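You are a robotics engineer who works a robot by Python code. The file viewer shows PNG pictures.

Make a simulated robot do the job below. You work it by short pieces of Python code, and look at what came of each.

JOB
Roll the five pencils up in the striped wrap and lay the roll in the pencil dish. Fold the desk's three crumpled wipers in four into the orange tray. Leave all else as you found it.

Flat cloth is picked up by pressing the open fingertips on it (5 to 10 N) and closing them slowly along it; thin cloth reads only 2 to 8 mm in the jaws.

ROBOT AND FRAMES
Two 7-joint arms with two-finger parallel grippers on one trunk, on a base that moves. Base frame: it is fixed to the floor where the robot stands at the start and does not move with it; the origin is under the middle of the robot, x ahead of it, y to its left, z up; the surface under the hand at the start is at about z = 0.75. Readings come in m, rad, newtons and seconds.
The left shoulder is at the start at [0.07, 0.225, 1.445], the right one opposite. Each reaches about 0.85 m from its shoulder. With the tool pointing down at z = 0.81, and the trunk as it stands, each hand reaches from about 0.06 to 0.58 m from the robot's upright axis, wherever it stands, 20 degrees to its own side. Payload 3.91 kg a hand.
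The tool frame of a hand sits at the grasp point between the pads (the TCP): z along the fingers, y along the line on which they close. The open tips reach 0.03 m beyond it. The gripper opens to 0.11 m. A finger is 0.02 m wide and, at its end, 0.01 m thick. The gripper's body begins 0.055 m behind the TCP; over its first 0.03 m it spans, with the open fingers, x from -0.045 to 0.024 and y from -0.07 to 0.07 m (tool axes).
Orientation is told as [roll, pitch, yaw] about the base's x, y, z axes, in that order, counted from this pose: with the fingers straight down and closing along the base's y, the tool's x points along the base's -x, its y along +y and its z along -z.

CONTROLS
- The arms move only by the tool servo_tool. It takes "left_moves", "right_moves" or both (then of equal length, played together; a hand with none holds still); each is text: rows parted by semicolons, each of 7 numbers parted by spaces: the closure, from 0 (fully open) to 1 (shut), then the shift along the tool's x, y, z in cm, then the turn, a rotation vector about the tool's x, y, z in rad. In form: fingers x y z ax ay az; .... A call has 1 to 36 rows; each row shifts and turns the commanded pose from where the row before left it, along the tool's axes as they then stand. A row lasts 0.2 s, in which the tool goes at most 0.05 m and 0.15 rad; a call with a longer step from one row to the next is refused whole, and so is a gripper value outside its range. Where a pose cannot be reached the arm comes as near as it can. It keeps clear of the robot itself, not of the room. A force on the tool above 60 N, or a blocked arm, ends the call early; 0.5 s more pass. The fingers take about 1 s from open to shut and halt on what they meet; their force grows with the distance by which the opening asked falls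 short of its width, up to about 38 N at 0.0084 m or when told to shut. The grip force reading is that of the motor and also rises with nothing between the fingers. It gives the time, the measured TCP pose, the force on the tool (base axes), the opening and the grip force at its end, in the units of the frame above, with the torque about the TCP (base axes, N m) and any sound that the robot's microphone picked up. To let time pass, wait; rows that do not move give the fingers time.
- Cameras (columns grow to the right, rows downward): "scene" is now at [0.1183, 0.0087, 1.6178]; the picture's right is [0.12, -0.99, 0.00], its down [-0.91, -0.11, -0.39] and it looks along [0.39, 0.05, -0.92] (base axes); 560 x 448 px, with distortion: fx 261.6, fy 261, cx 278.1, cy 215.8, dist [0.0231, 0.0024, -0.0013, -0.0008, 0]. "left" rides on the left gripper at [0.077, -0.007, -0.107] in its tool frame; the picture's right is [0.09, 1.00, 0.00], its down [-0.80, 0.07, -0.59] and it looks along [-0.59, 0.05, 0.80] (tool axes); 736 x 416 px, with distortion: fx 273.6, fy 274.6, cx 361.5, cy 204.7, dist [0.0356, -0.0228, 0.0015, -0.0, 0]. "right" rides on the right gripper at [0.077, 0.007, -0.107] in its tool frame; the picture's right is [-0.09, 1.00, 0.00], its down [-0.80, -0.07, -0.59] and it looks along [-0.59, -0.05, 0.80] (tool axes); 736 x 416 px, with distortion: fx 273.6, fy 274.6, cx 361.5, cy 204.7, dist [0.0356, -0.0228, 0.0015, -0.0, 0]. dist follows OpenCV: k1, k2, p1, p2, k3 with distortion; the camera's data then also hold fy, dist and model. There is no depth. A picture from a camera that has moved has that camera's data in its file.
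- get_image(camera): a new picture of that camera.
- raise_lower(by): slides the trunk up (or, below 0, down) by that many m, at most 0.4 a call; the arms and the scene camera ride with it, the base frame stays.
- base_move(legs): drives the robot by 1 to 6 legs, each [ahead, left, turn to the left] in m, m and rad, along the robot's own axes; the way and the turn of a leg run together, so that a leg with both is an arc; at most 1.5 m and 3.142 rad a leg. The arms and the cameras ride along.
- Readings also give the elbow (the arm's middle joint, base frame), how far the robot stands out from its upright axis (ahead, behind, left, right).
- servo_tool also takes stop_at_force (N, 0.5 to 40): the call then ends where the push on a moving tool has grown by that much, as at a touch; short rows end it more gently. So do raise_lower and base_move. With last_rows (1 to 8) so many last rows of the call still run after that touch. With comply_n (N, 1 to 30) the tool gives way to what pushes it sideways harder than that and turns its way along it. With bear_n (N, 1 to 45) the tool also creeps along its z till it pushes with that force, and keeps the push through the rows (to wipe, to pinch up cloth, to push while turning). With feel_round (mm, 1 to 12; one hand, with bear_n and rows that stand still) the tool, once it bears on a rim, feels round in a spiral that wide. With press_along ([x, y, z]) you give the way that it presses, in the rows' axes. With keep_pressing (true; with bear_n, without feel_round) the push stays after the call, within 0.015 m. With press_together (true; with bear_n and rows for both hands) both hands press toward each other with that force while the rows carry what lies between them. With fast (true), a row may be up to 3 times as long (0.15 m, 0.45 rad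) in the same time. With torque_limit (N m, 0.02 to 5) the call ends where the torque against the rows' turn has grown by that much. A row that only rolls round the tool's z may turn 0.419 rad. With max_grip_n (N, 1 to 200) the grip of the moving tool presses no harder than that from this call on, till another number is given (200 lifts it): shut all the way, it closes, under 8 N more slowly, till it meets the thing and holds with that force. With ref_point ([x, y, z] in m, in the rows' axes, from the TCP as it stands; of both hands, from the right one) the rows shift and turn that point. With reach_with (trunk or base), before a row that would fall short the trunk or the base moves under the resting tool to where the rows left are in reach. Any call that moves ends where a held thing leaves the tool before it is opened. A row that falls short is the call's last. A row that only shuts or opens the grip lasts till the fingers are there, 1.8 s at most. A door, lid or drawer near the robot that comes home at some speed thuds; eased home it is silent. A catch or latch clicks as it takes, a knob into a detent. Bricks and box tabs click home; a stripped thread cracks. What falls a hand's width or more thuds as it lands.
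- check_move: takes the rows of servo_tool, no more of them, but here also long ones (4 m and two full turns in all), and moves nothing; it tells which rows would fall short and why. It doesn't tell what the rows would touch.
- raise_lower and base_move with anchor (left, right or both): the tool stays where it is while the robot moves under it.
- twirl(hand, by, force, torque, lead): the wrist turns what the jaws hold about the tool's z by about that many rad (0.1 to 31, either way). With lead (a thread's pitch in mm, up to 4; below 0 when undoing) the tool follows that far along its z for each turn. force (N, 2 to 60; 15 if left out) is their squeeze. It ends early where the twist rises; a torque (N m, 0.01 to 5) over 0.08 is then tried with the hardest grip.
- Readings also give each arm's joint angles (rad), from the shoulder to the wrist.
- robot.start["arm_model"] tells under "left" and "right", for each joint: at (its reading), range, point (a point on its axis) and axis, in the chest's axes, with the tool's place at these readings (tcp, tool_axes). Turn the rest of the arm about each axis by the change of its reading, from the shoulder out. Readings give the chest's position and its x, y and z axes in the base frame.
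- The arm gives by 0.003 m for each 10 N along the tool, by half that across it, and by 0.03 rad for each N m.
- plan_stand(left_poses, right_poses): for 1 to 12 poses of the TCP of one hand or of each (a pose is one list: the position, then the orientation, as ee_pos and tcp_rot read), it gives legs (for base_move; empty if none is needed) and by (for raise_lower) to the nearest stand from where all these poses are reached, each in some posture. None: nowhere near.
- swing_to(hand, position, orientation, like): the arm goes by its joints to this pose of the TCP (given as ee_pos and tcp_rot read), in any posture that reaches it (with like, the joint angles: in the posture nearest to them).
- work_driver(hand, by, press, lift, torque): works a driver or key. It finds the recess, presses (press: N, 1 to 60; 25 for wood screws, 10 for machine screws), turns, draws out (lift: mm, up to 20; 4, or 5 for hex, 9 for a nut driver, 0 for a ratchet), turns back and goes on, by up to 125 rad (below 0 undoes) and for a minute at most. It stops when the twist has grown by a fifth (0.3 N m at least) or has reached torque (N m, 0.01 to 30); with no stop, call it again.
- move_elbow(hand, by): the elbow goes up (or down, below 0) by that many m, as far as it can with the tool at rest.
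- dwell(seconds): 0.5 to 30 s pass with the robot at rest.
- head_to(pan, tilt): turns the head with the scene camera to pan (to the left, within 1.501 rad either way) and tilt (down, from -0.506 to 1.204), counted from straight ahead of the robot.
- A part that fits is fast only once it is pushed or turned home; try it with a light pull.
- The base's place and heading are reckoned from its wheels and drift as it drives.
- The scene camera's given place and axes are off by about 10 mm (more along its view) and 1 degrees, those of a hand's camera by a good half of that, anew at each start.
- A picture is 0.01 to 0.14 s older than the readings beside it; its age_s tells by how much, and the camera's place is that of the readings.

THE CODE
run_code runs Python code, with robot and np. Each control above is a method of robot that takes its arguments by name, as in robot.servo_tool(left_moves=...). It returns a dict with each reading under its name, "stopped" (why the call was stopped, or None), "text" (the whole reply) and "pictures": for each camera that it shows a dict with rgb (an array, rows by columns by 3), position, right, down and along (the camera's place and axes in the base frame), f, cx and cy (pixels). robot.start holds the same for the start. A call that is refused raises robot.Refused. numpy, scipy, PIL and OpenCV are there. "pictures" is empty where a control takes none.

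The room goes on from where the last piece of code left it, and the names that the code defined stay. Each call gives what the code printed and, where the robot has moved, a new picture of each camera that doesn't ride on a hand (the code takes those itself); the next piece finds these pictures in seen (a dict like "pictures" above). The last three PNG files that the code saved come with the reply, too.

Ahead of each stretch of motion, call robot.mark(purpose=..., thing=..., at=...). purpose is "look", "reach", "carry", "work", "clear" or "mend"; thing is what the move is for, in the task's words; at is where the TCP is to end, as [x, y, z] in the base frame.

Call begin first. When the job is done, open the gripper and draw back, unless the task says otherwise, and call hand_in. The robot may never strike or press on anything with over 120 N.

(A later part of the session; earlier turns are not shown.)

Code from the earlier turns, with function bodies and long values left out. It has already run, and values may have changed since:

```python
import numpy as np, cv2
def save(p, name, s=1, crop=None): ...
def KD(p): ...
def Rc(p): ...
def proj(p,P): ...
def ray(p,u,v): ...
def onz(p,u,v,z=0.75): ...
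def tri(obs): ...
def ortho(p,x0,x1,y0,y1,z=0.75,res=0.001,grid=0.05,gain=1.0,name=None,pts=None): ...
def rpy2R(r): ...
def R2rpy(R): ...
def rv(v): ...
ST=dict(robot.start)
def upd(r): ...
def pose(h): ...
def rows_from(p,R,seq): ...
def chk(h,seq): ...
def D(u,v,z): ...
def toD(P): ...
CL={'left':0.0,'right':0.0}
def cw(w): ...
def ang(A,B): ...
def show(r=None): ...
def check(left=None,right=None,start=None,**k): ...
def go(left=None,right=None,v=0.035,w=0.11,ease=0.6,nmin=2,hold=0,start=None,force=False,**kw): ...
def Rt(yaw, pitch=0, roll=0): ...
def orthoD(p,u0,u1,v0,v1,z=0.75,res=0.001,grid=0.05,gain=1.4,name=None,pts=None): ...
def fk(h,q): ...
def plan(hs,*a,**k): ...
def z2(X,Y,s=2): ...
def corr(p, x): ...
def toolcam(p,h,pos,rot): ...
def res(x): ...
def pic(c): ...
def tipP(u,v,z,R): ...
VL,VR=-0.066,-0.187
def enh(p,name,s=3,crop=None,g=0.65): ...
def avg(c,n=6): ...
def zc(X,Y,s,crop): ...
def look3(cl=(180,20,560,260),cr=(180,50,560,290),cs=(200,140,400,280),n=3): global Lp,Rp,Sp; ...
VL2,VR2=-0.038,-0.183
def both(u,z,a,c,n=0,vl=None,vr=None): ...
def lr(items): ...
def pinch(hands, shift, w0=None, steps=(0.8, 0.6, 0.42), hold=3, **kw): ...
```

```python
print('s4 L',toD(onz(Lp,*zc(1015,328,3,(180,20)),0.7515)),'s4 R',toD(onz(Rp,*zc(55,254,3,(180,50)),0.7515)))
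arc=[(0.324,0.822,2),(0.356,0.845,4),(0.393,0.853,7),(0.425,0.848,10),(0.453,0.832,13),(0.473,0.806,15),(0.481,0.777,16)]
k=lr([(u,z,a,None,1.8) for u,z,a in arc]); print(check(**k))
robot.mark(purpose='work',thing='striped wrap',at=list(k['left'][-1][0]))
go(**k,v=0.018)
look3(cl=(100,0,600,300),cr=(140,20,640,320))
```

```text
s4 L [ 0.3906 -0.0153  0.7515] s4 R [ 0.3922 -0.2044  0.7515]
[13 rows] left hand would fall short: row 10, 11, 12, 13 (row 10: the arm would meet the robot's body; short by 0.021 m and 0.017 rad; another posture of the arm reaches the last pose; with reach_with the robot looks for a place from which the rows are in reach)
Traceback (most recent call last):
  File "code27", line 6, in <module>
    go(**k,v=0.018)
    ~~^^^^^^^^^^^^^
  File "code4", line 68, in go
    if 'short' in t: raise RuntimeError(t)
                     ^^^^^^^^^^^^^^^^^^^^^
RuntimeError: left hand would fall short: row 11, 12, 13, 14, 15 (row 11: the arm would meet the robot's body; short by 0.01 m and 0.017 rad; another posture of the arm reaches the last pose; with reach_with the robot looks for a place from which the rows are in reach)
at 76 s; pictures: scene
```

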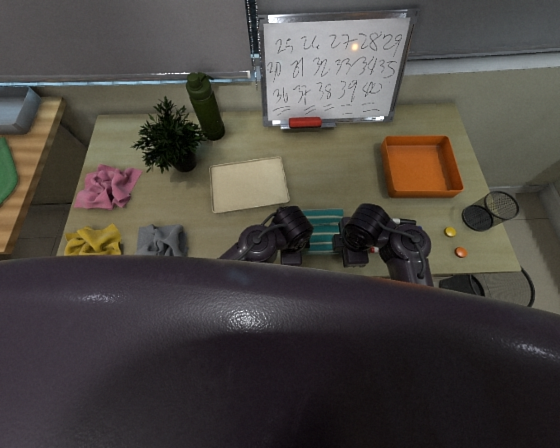

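```python
for f in (0.75,0.6,0.45,0.3,0):
    k=lr([(u-0.005,z,a*f,None,1.8) for u,z,a in arc]); t=check(**k,v=0.018); print(f,t[:150])
    if 'short' not in t: break
go(**k,v=0.018)
look3(cl=(100,0,600,300),cr=(140,20,640,320))
```

```text
0.75 [15 rows] left hand would fall short: row 12, 13, 14, 15 (row 12: the arm would meet the robot's body; short by 0.018 m and 0.017 rad; another posture
0.6 [15 rows] left hand would fall short: row 12, 13, 14, 15 (row 12: the arm would meet the robot's body; short by 0.018 m and 0.017 rad; another posture
0.45 [15 rows] left hand would fall short: row 12, 13, 14, 15 (row 12: the arm would meet the robot's body; short by 0.009 m and 0.0 rad; another posture o
0.3 [15 rows] every row is in reach
t 79.8 L uvz [ 0.478  -0.0386  0.8071] rpy [-0.08  0.   -1.42] F [0.8, -0.4, 0.7] w 0.0017 g 38.1 | R uvz [ 0.4781 -0.184   0.806 ] rpy [ 0.08 -0.    1.72] F [0.0, -0.2, 1.5] w 0.0020 g 38.0
  >> ["left joints allow a turn about the tool's z of: [4.538, -0.175]", "right joints allow a turn about the tool's z of: [2.618, -3.316]"]
at 80 s; pictures: scene, l.png, r.png, s.png
```

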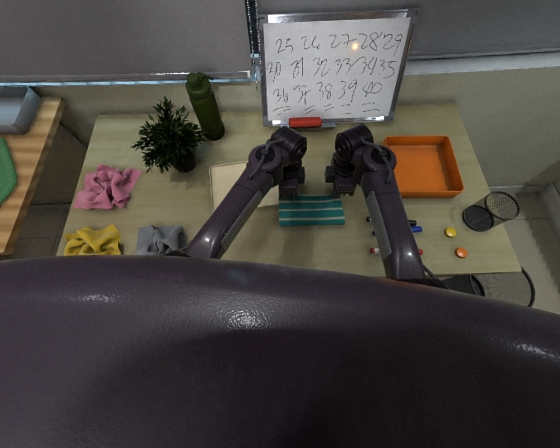

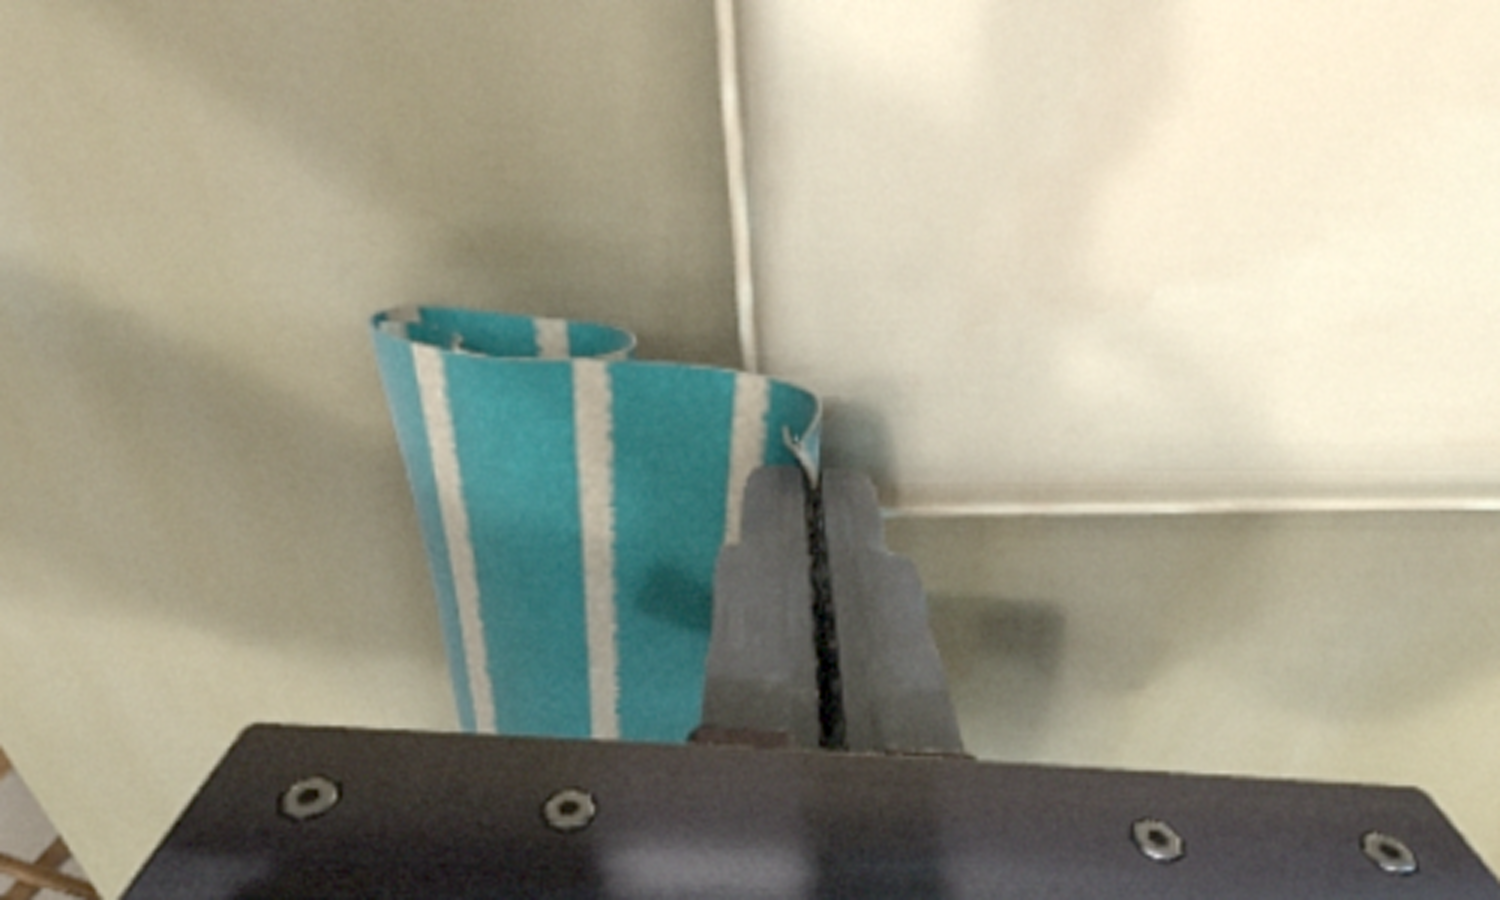

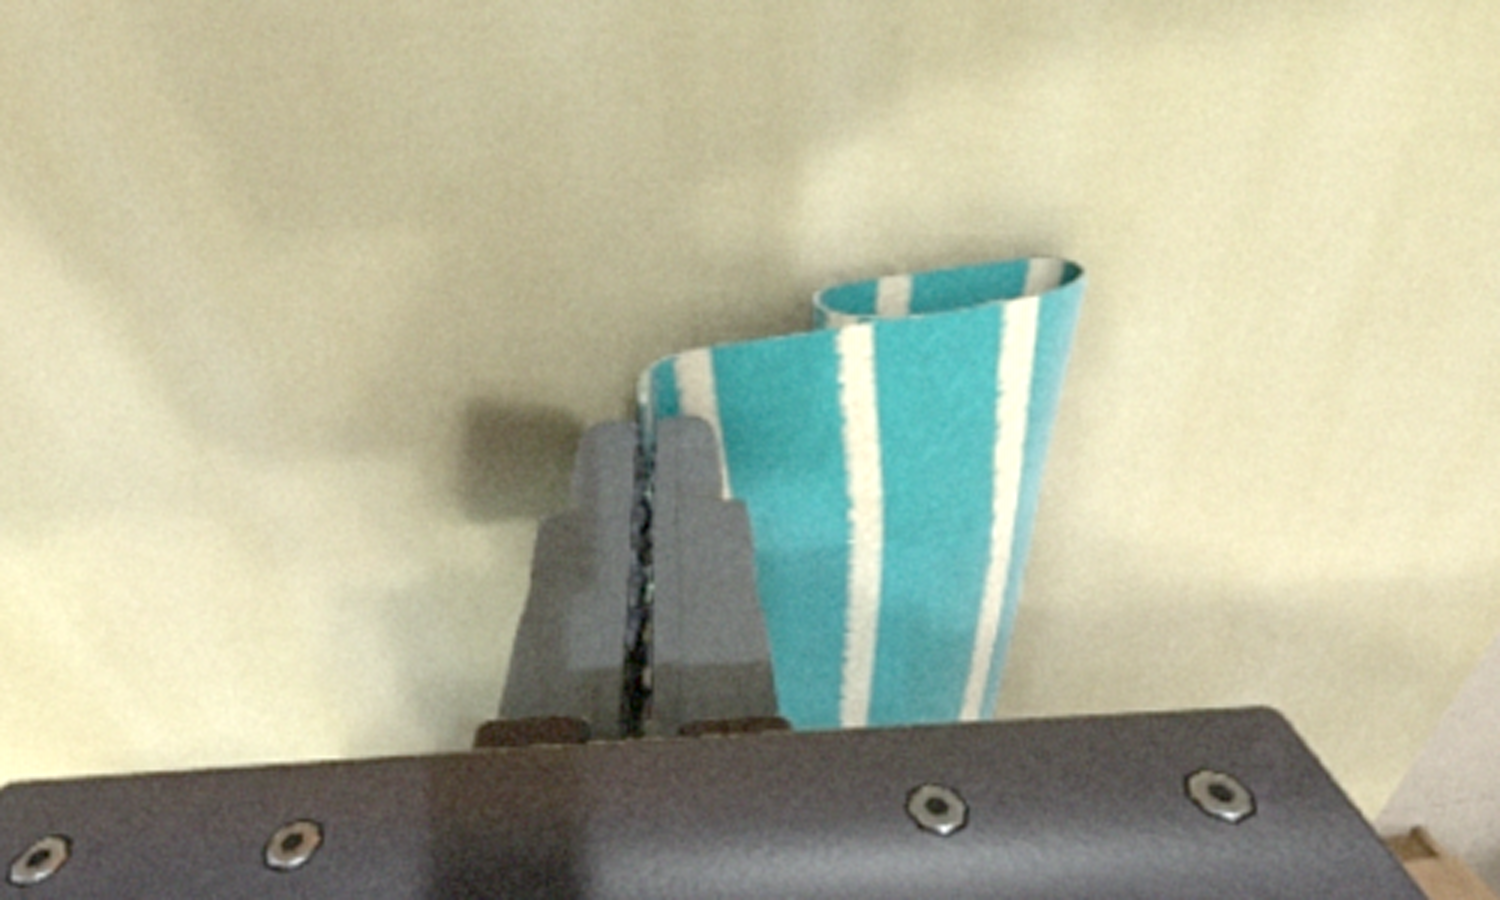

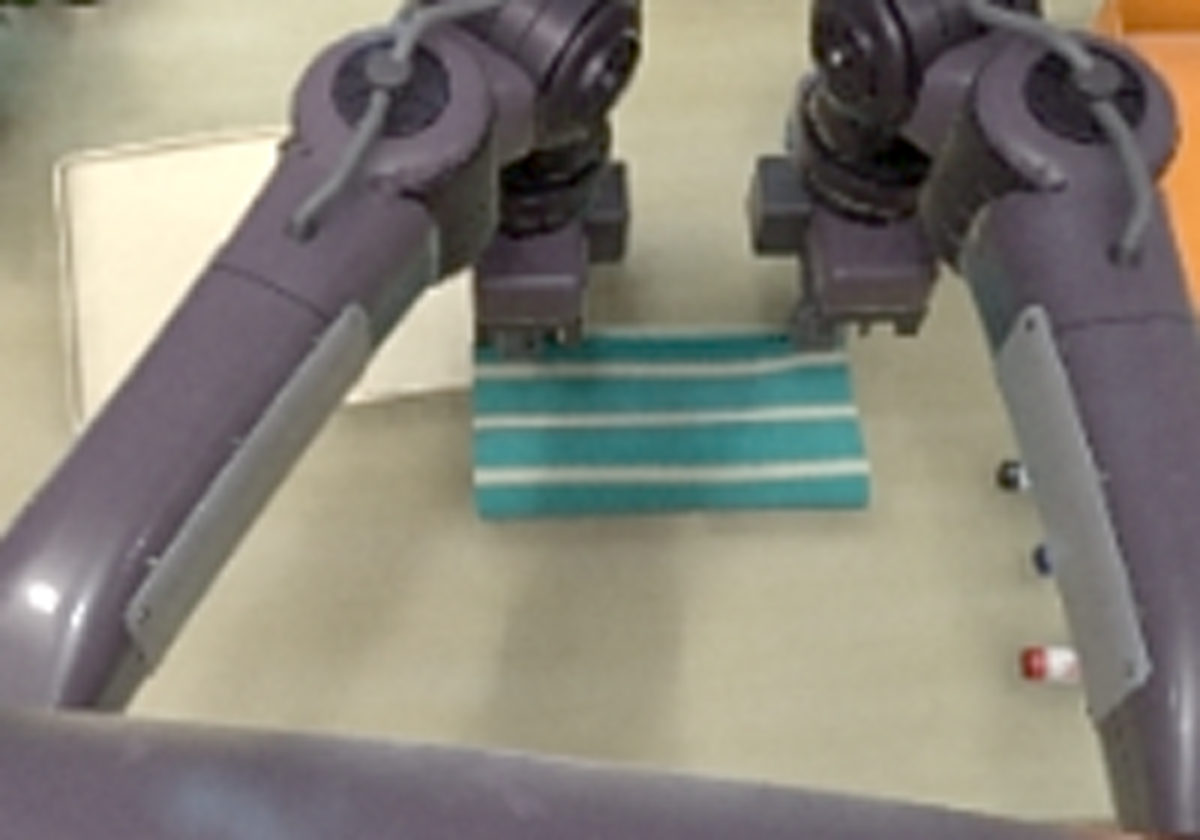

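```python
print('front L',toD(onz(Lp,*zc(372,320,3,(100,0)),0.761)),'rear L',toD(onz(Lp,*zc(634,343,3,(100,0)),0.761)))
print('front R',toD(onz(Rp,*zc(1085,272,3,(140,20)),0.761)),'rear R',toD(onz(Rp,*zc(814,298,3,(140,20)),0.761)))
robot.mark(purpose='clear',thing='striped wrap',at=list(D(0.49,VL2,0.83)))
go(left=[(None,None,cw(0.03))],right=[(None,None,cw(0.03))],nmin=1,ease=0)
robot.mark(purpose='reach',thing='roll',at=list(D(0.415,-0.106,0.783)))
l=[(D(0.488,VL2,0.832),Rt(-90,3),cw(0.034),2.5),(D(0.455,-0.065,0.842),Rt(-90,0),cw(0.06)),(D(0.416,-0.106,0.825),Rt(-90),cw(0.08))]
r=[(D(0.488,-0.188,0.832),Rt(90,3),cw(0.034),2.5),(D(0.46,-0.235,0.848),Rt(90,0),cw(0.06)),(D(0.42,-0.275,0.85),Rt(90,-5),cw(0.085))]
print(check(left=l,right=r))
go(left=l,right=r,v=0.02)
look3(cl=(100,0,600,300),cr=(140,20,640,320))
```

```text
front L [ 0.3903 -0.0166  0.761 ] rear L [ 0.4407 -0.0153  0.761 ]
front R [ 0.3921 -0.205   0.761 ] rear R [ 0.4426 -0.2064  0.761 ]
t 80.5 L uvz [ 0.4782 -0.0382  0.8065] rpy [-0.09  0.   -1.42] F [0.7, -0.8, 1.8] w 0.0297 g 0.0 | R uvz [ 0.478  -0.1834  0.8062] rpy [ 0.08 -0.    1.72] F [0.4, -0.1, 1.0] w 0.0300 g 0.1
  >> ["left joints allow a turn about the tool's z of: [4.538, -0.175]", "right joints allow a turn about the tool's z of: [2.618, -3.316]"]
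[7 rows] every row is in reach
t 83.3 L uvz [ 0.4158 -0.1063  0.8253] rpy [ 0.   -0.   -1.42] F [0.4, 0.8, 0.7] w 0.0799 g 0.0 | R uvz [ 0.4206 -0.2758  0.8503] rpy [-0.08  0.    1.72] F [-0.8, -1.9, 0.7] w 0.0851 g 0.1
  >> ["left joints allow a turn about the tool's z of: [1.047, -0.524]", "right joints allow a turn about the tool's z of: [5.76, -2.443]"]
at 83 s; pictures: scene, l.png, r.png, s.png
```

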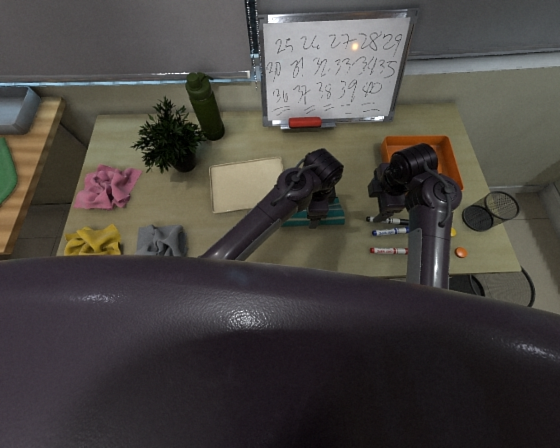

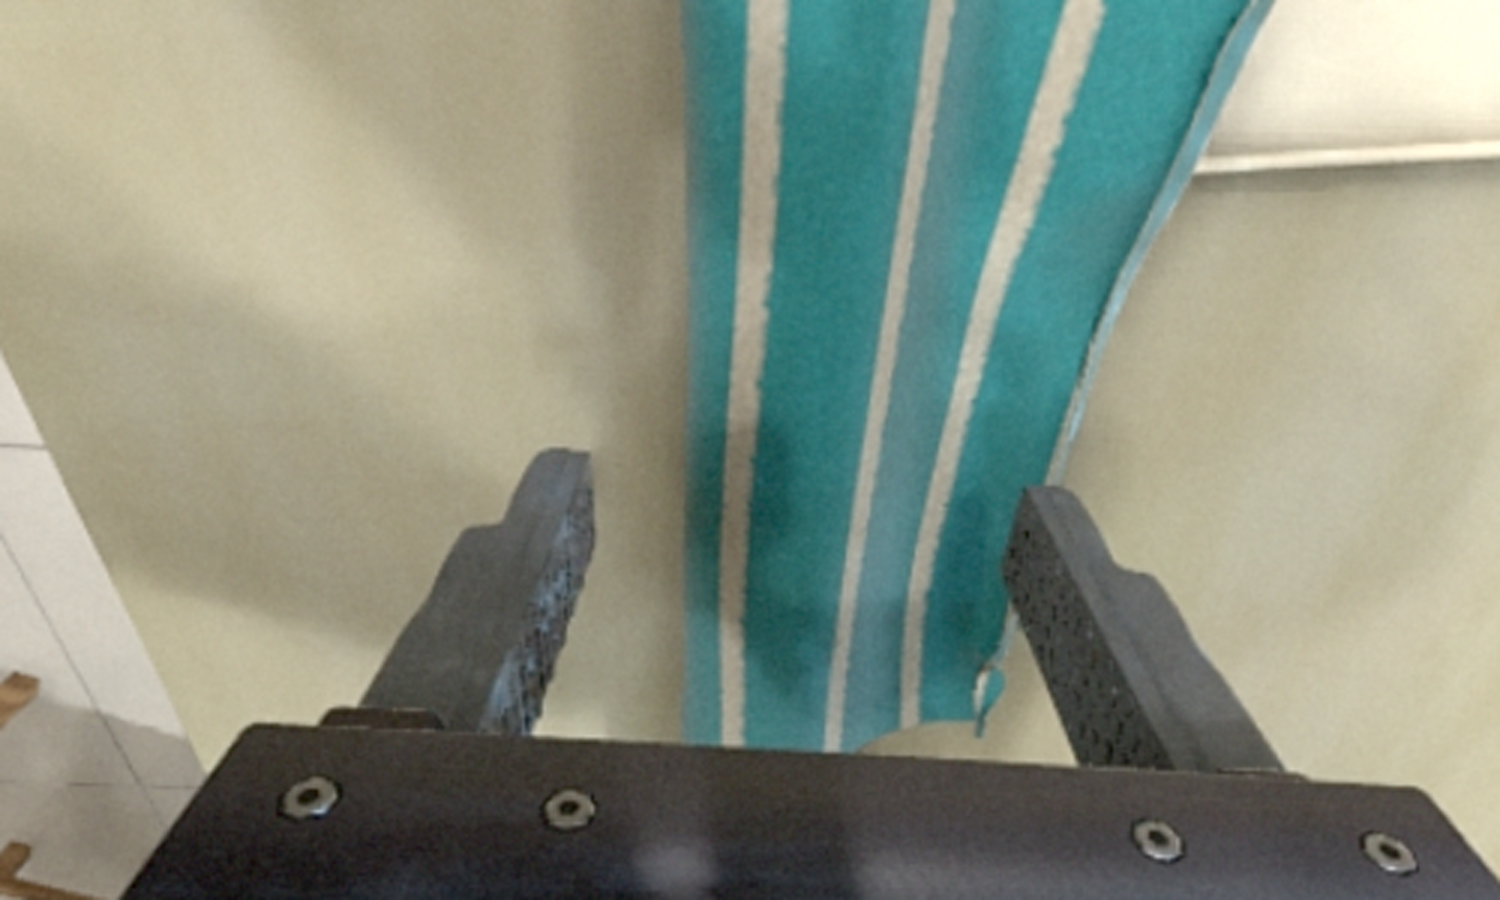

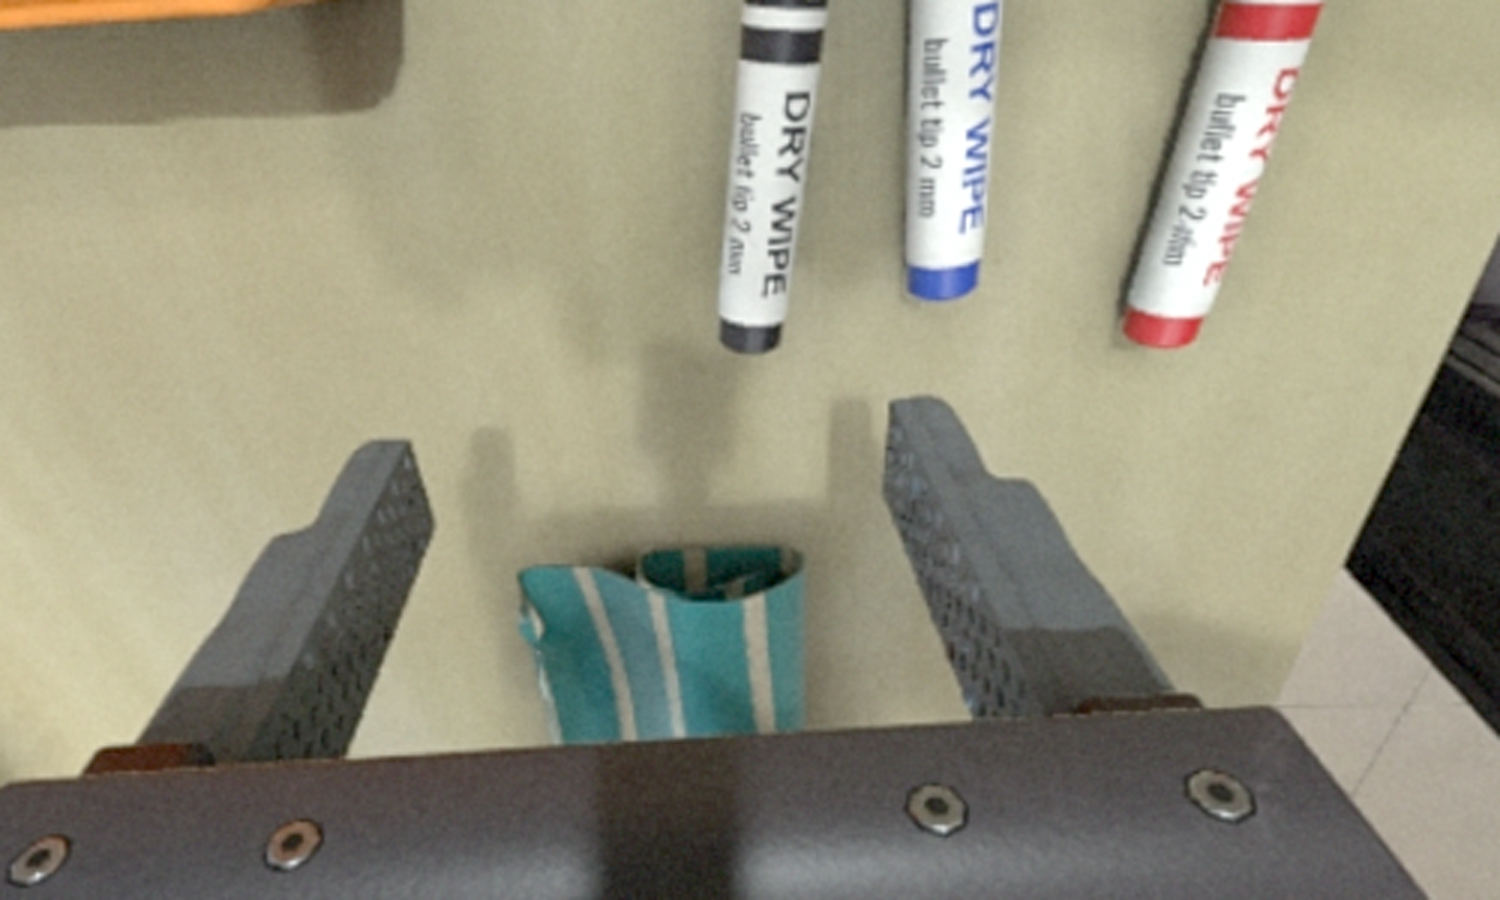

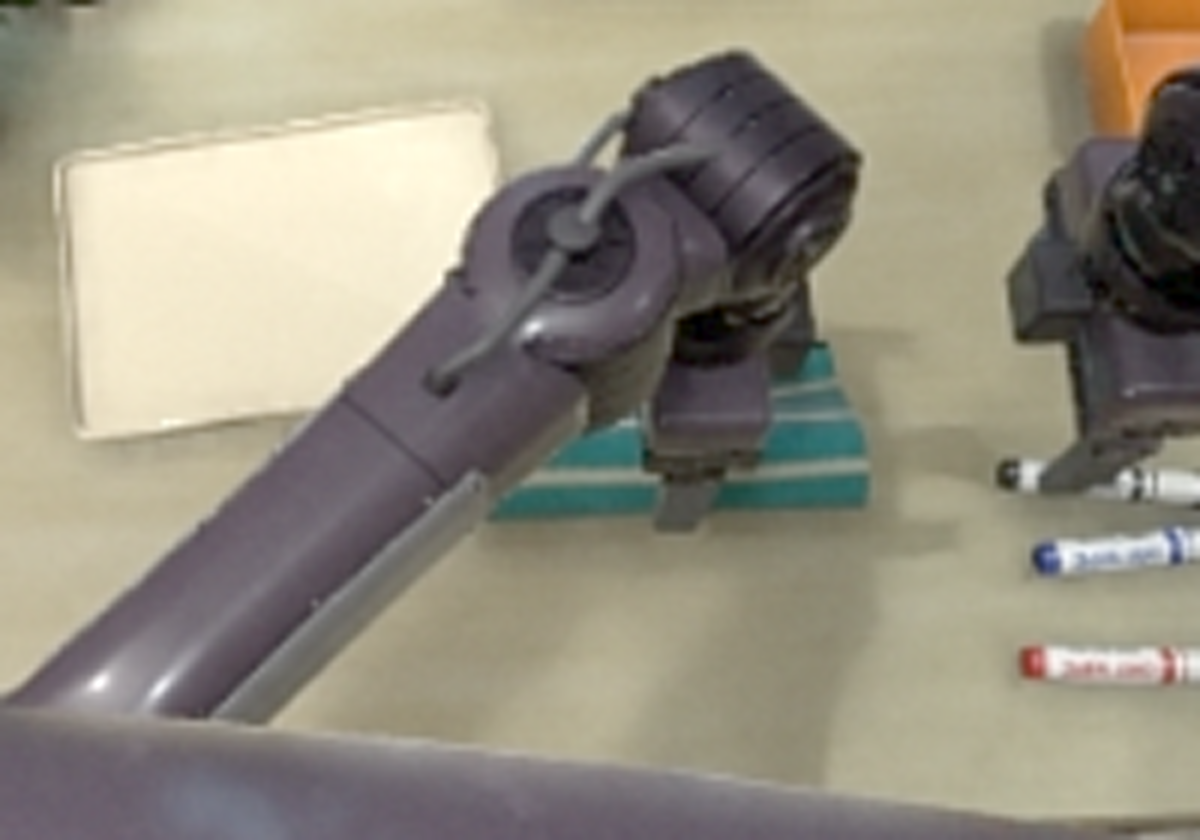

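```python
go(left=[(D(0.4145,-0.106,0.806),None,cw(0.070),2),(D(0.4145,-0.106,0.7832),None,None,4)],ease=0.6)
go(left=[(None,None,cw(0.052),1),(None,None,cw(0.03),1)],ease=0,hold=1,max_grip_n=9)
look3(cl=(100,0,600,300),cr=(240,150,480,300)); enh(Rp,'r.png',6,(260,160,460,290))
```

```text
t 84.9 L uvz [ 0.4148 -0.1057  0.783 ] rpy [ 0.    0.   -1.42] F [0.4, -0.4, 0.6] w 0.0700 g 0.1 | R uvz [ 0.4205 -0.2755  0.8504] rpy [-0.08  0.    1.72] F [-0.8, -1.9, 0.6] w 0.0851 g 0.1
  >> ["left joints allow a turn about the tool's z of: [4.712, -0.175]"]
t 88.3 L uvz [ 0.4149 -0.1057  0.7831] rpy [ 0.   -0.   -1.42] F [0.5, 1.2, 0.4] w 0.0287 g 1.3 | R uvz [ 0.4205 -0.2755  0.8504] rpy [-0.08  0.    1.72] F [-0.8, -1.9, 0.6] w 0.0851 g 0.0
  >> ["left joints allow a turn about the tool's z of: [4.712, -0.175]"]
at 88 s; pictures: scene, l.png, s.png, r.png
```

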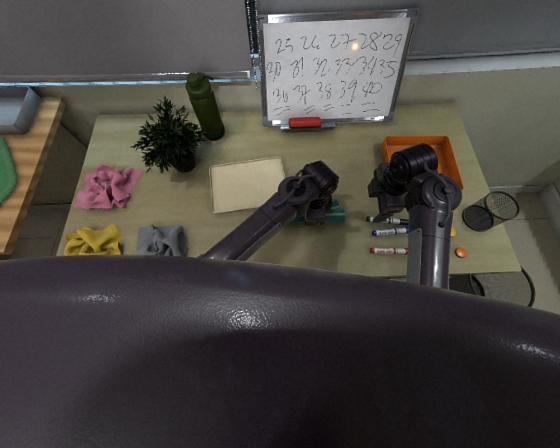

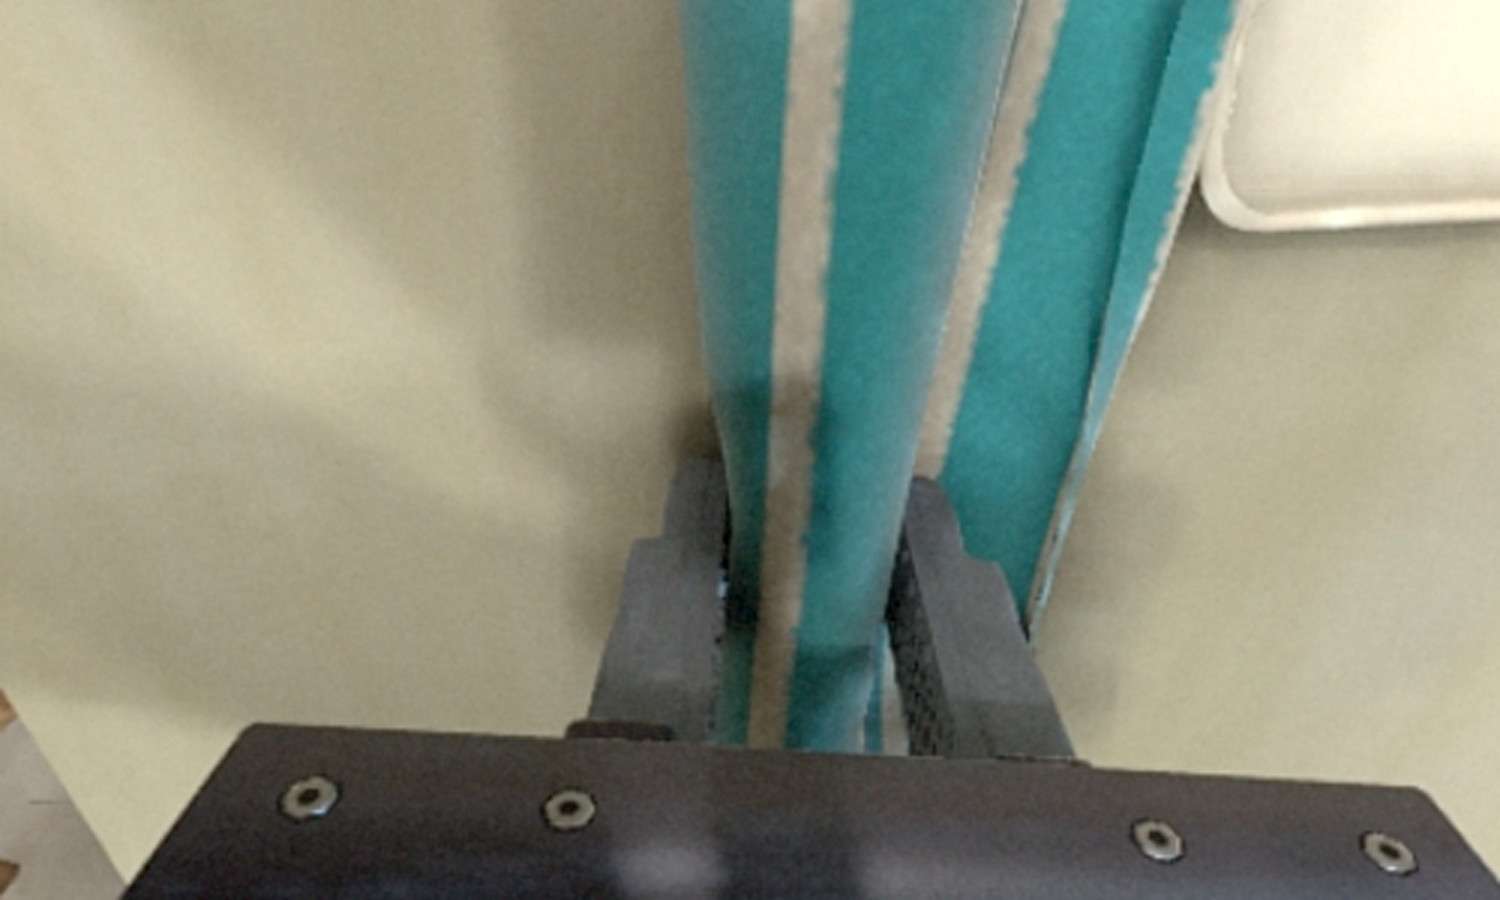

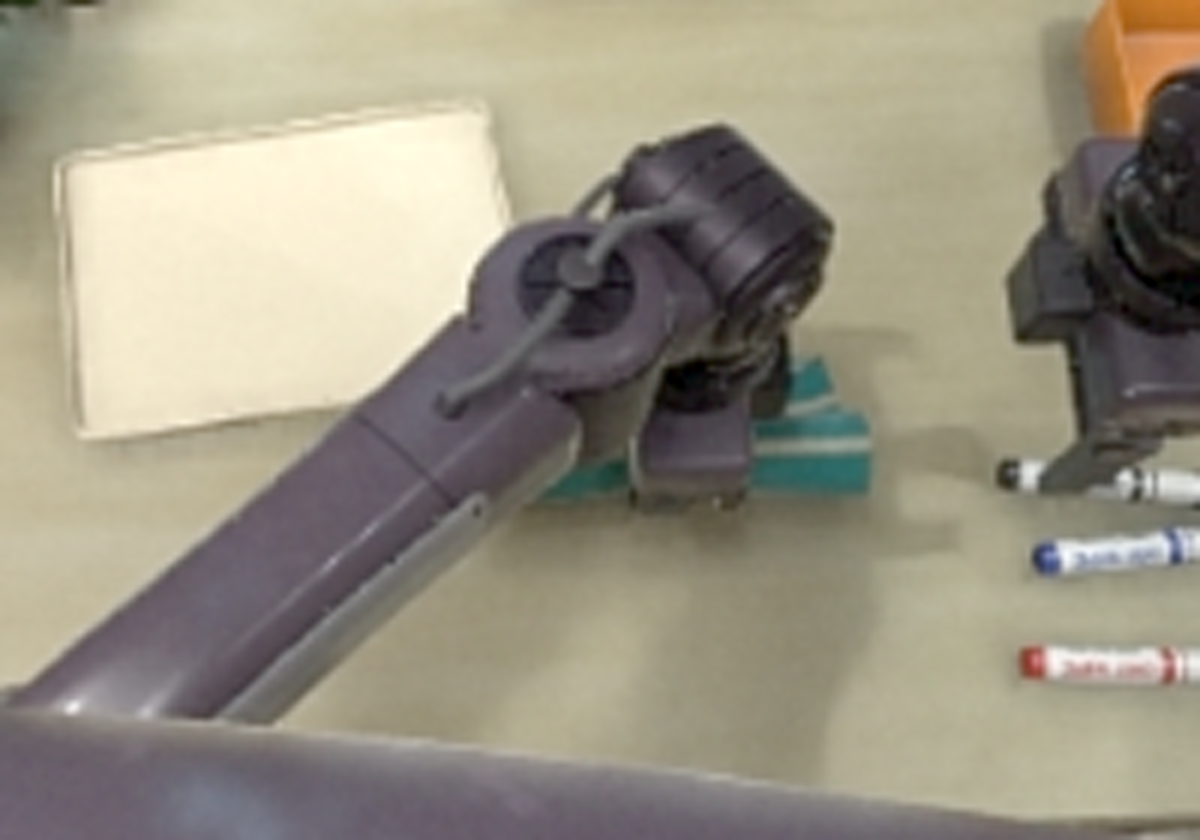

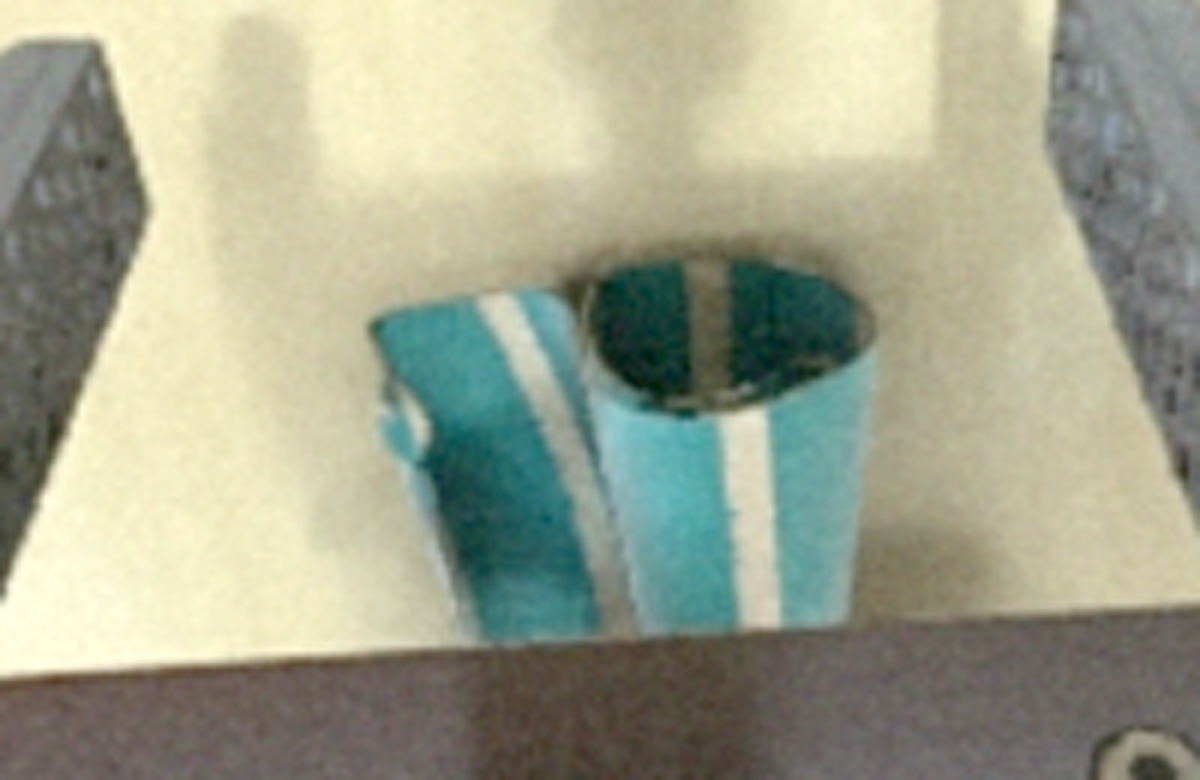

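```python
go(left=[(None,None,cw(0.022),1)],nmin=1,ease=0,hold=1,max_grip_n=9)
look3(cl=(100,0,600,300)); enh(Rp,'r.png',6,(260,160,460,290))
orthoD(Sp,0.35,0.7,-0.25,0.3,z=0.76,res=0.0005,name='s.png')
```

```text
t 89.3 L uvz [ 0.412  -0.1059  0.7828] rpy [-0.    0.   -1.42] F [-4.0, -0.7, 0.8] w 0.0281 g 9.5 | R uvz [ 0.42   -0.2753  0.8495] rpy [-0.08  0.    1.72] F [-0.8, -2.1, 2.0] w 0.0851 g 0.0
  >> ["left joints allow a turn about the tool's z of: [4.712, -0.175]"]
at 89 s; pictures: scene, l.png, r.png, s.png
```

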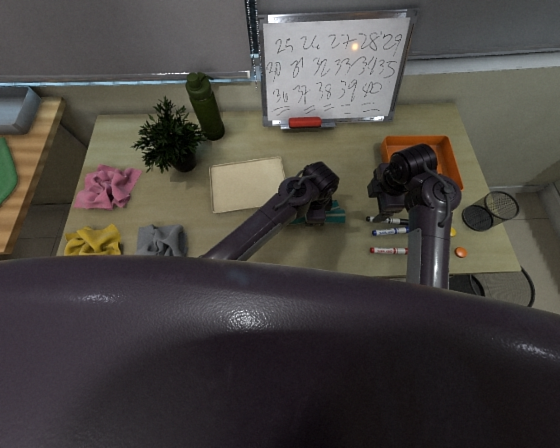

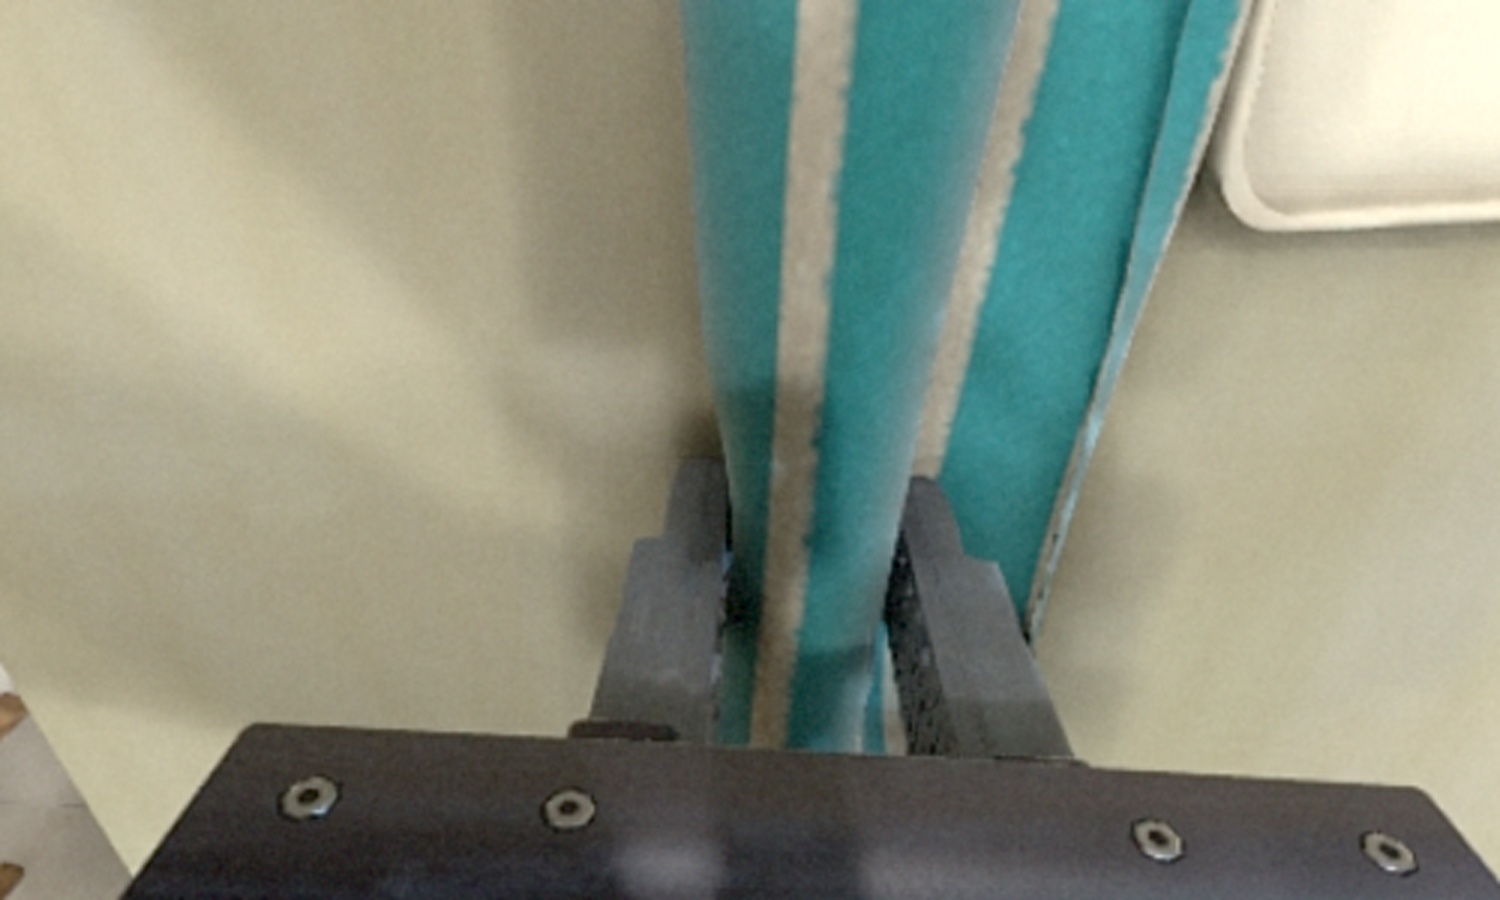

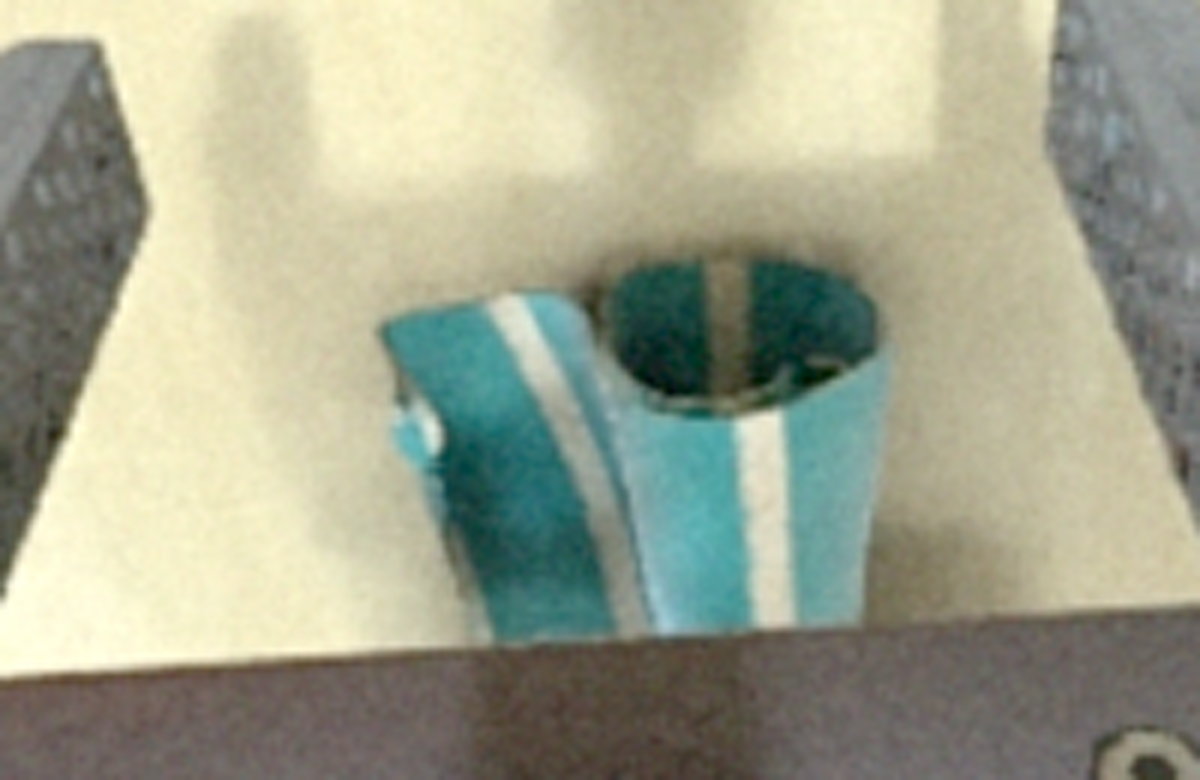

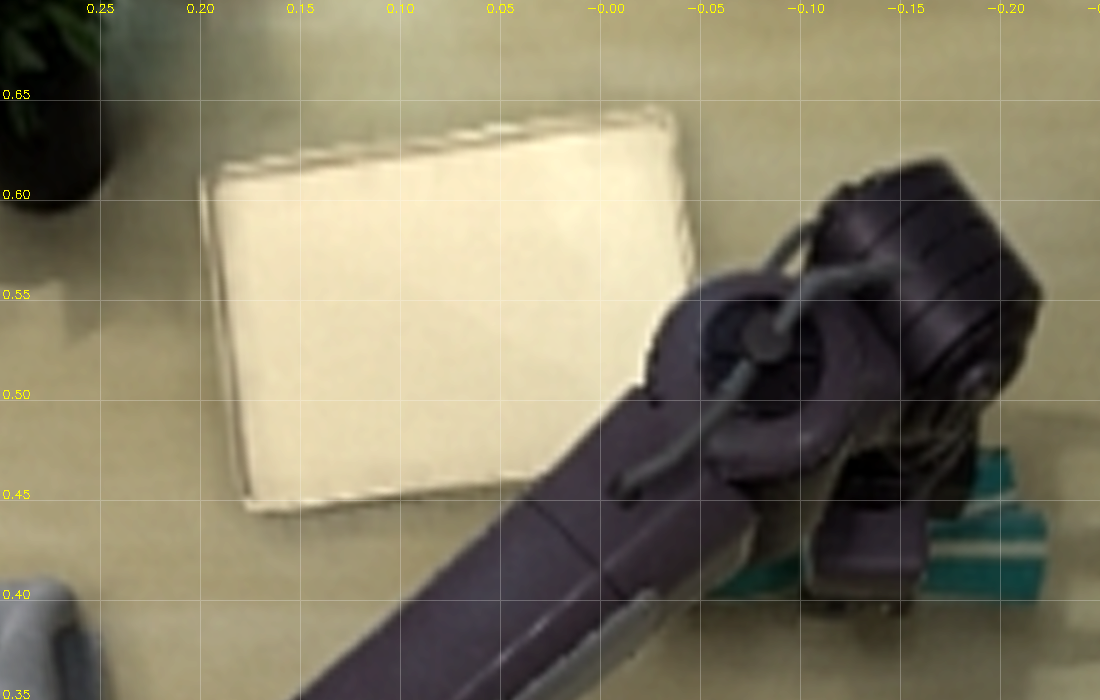

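```python
RDish=Rt(-82.7)
robot.mark(purpose='carry',thing='roll',at=list(D(0.535,0.082,0.789)))
go(left=[(D(0.411,-0.103,0.812),None,None,3),(D(0.41,-0.04,0.835),Rt(-87),None),(D(0.425,0.066,0.828),RDish,None)],v=0.022)
look3(cl=(100,0,600,300),cr=(140,20,640,320))
```

```text
t 92.2 L uvz [0.4269 0.0668 0.8281] rpy [ 0.01 -0.   -1.29] F [0.0, -0.6, 0.8] w 0.0264 g 8.9 | R uvz [ 0.4203 -0.275   0.85  ] rpy [-0.08  0.    1.72] F [0.6, -1.9, 0.7] w 0.0851 g 0.0
  >> ["left joints allow a turn about the tool's z of: [2.967, -5.061]"]
at 92 s; pictures: scene, l.png, r.png, s.png
```

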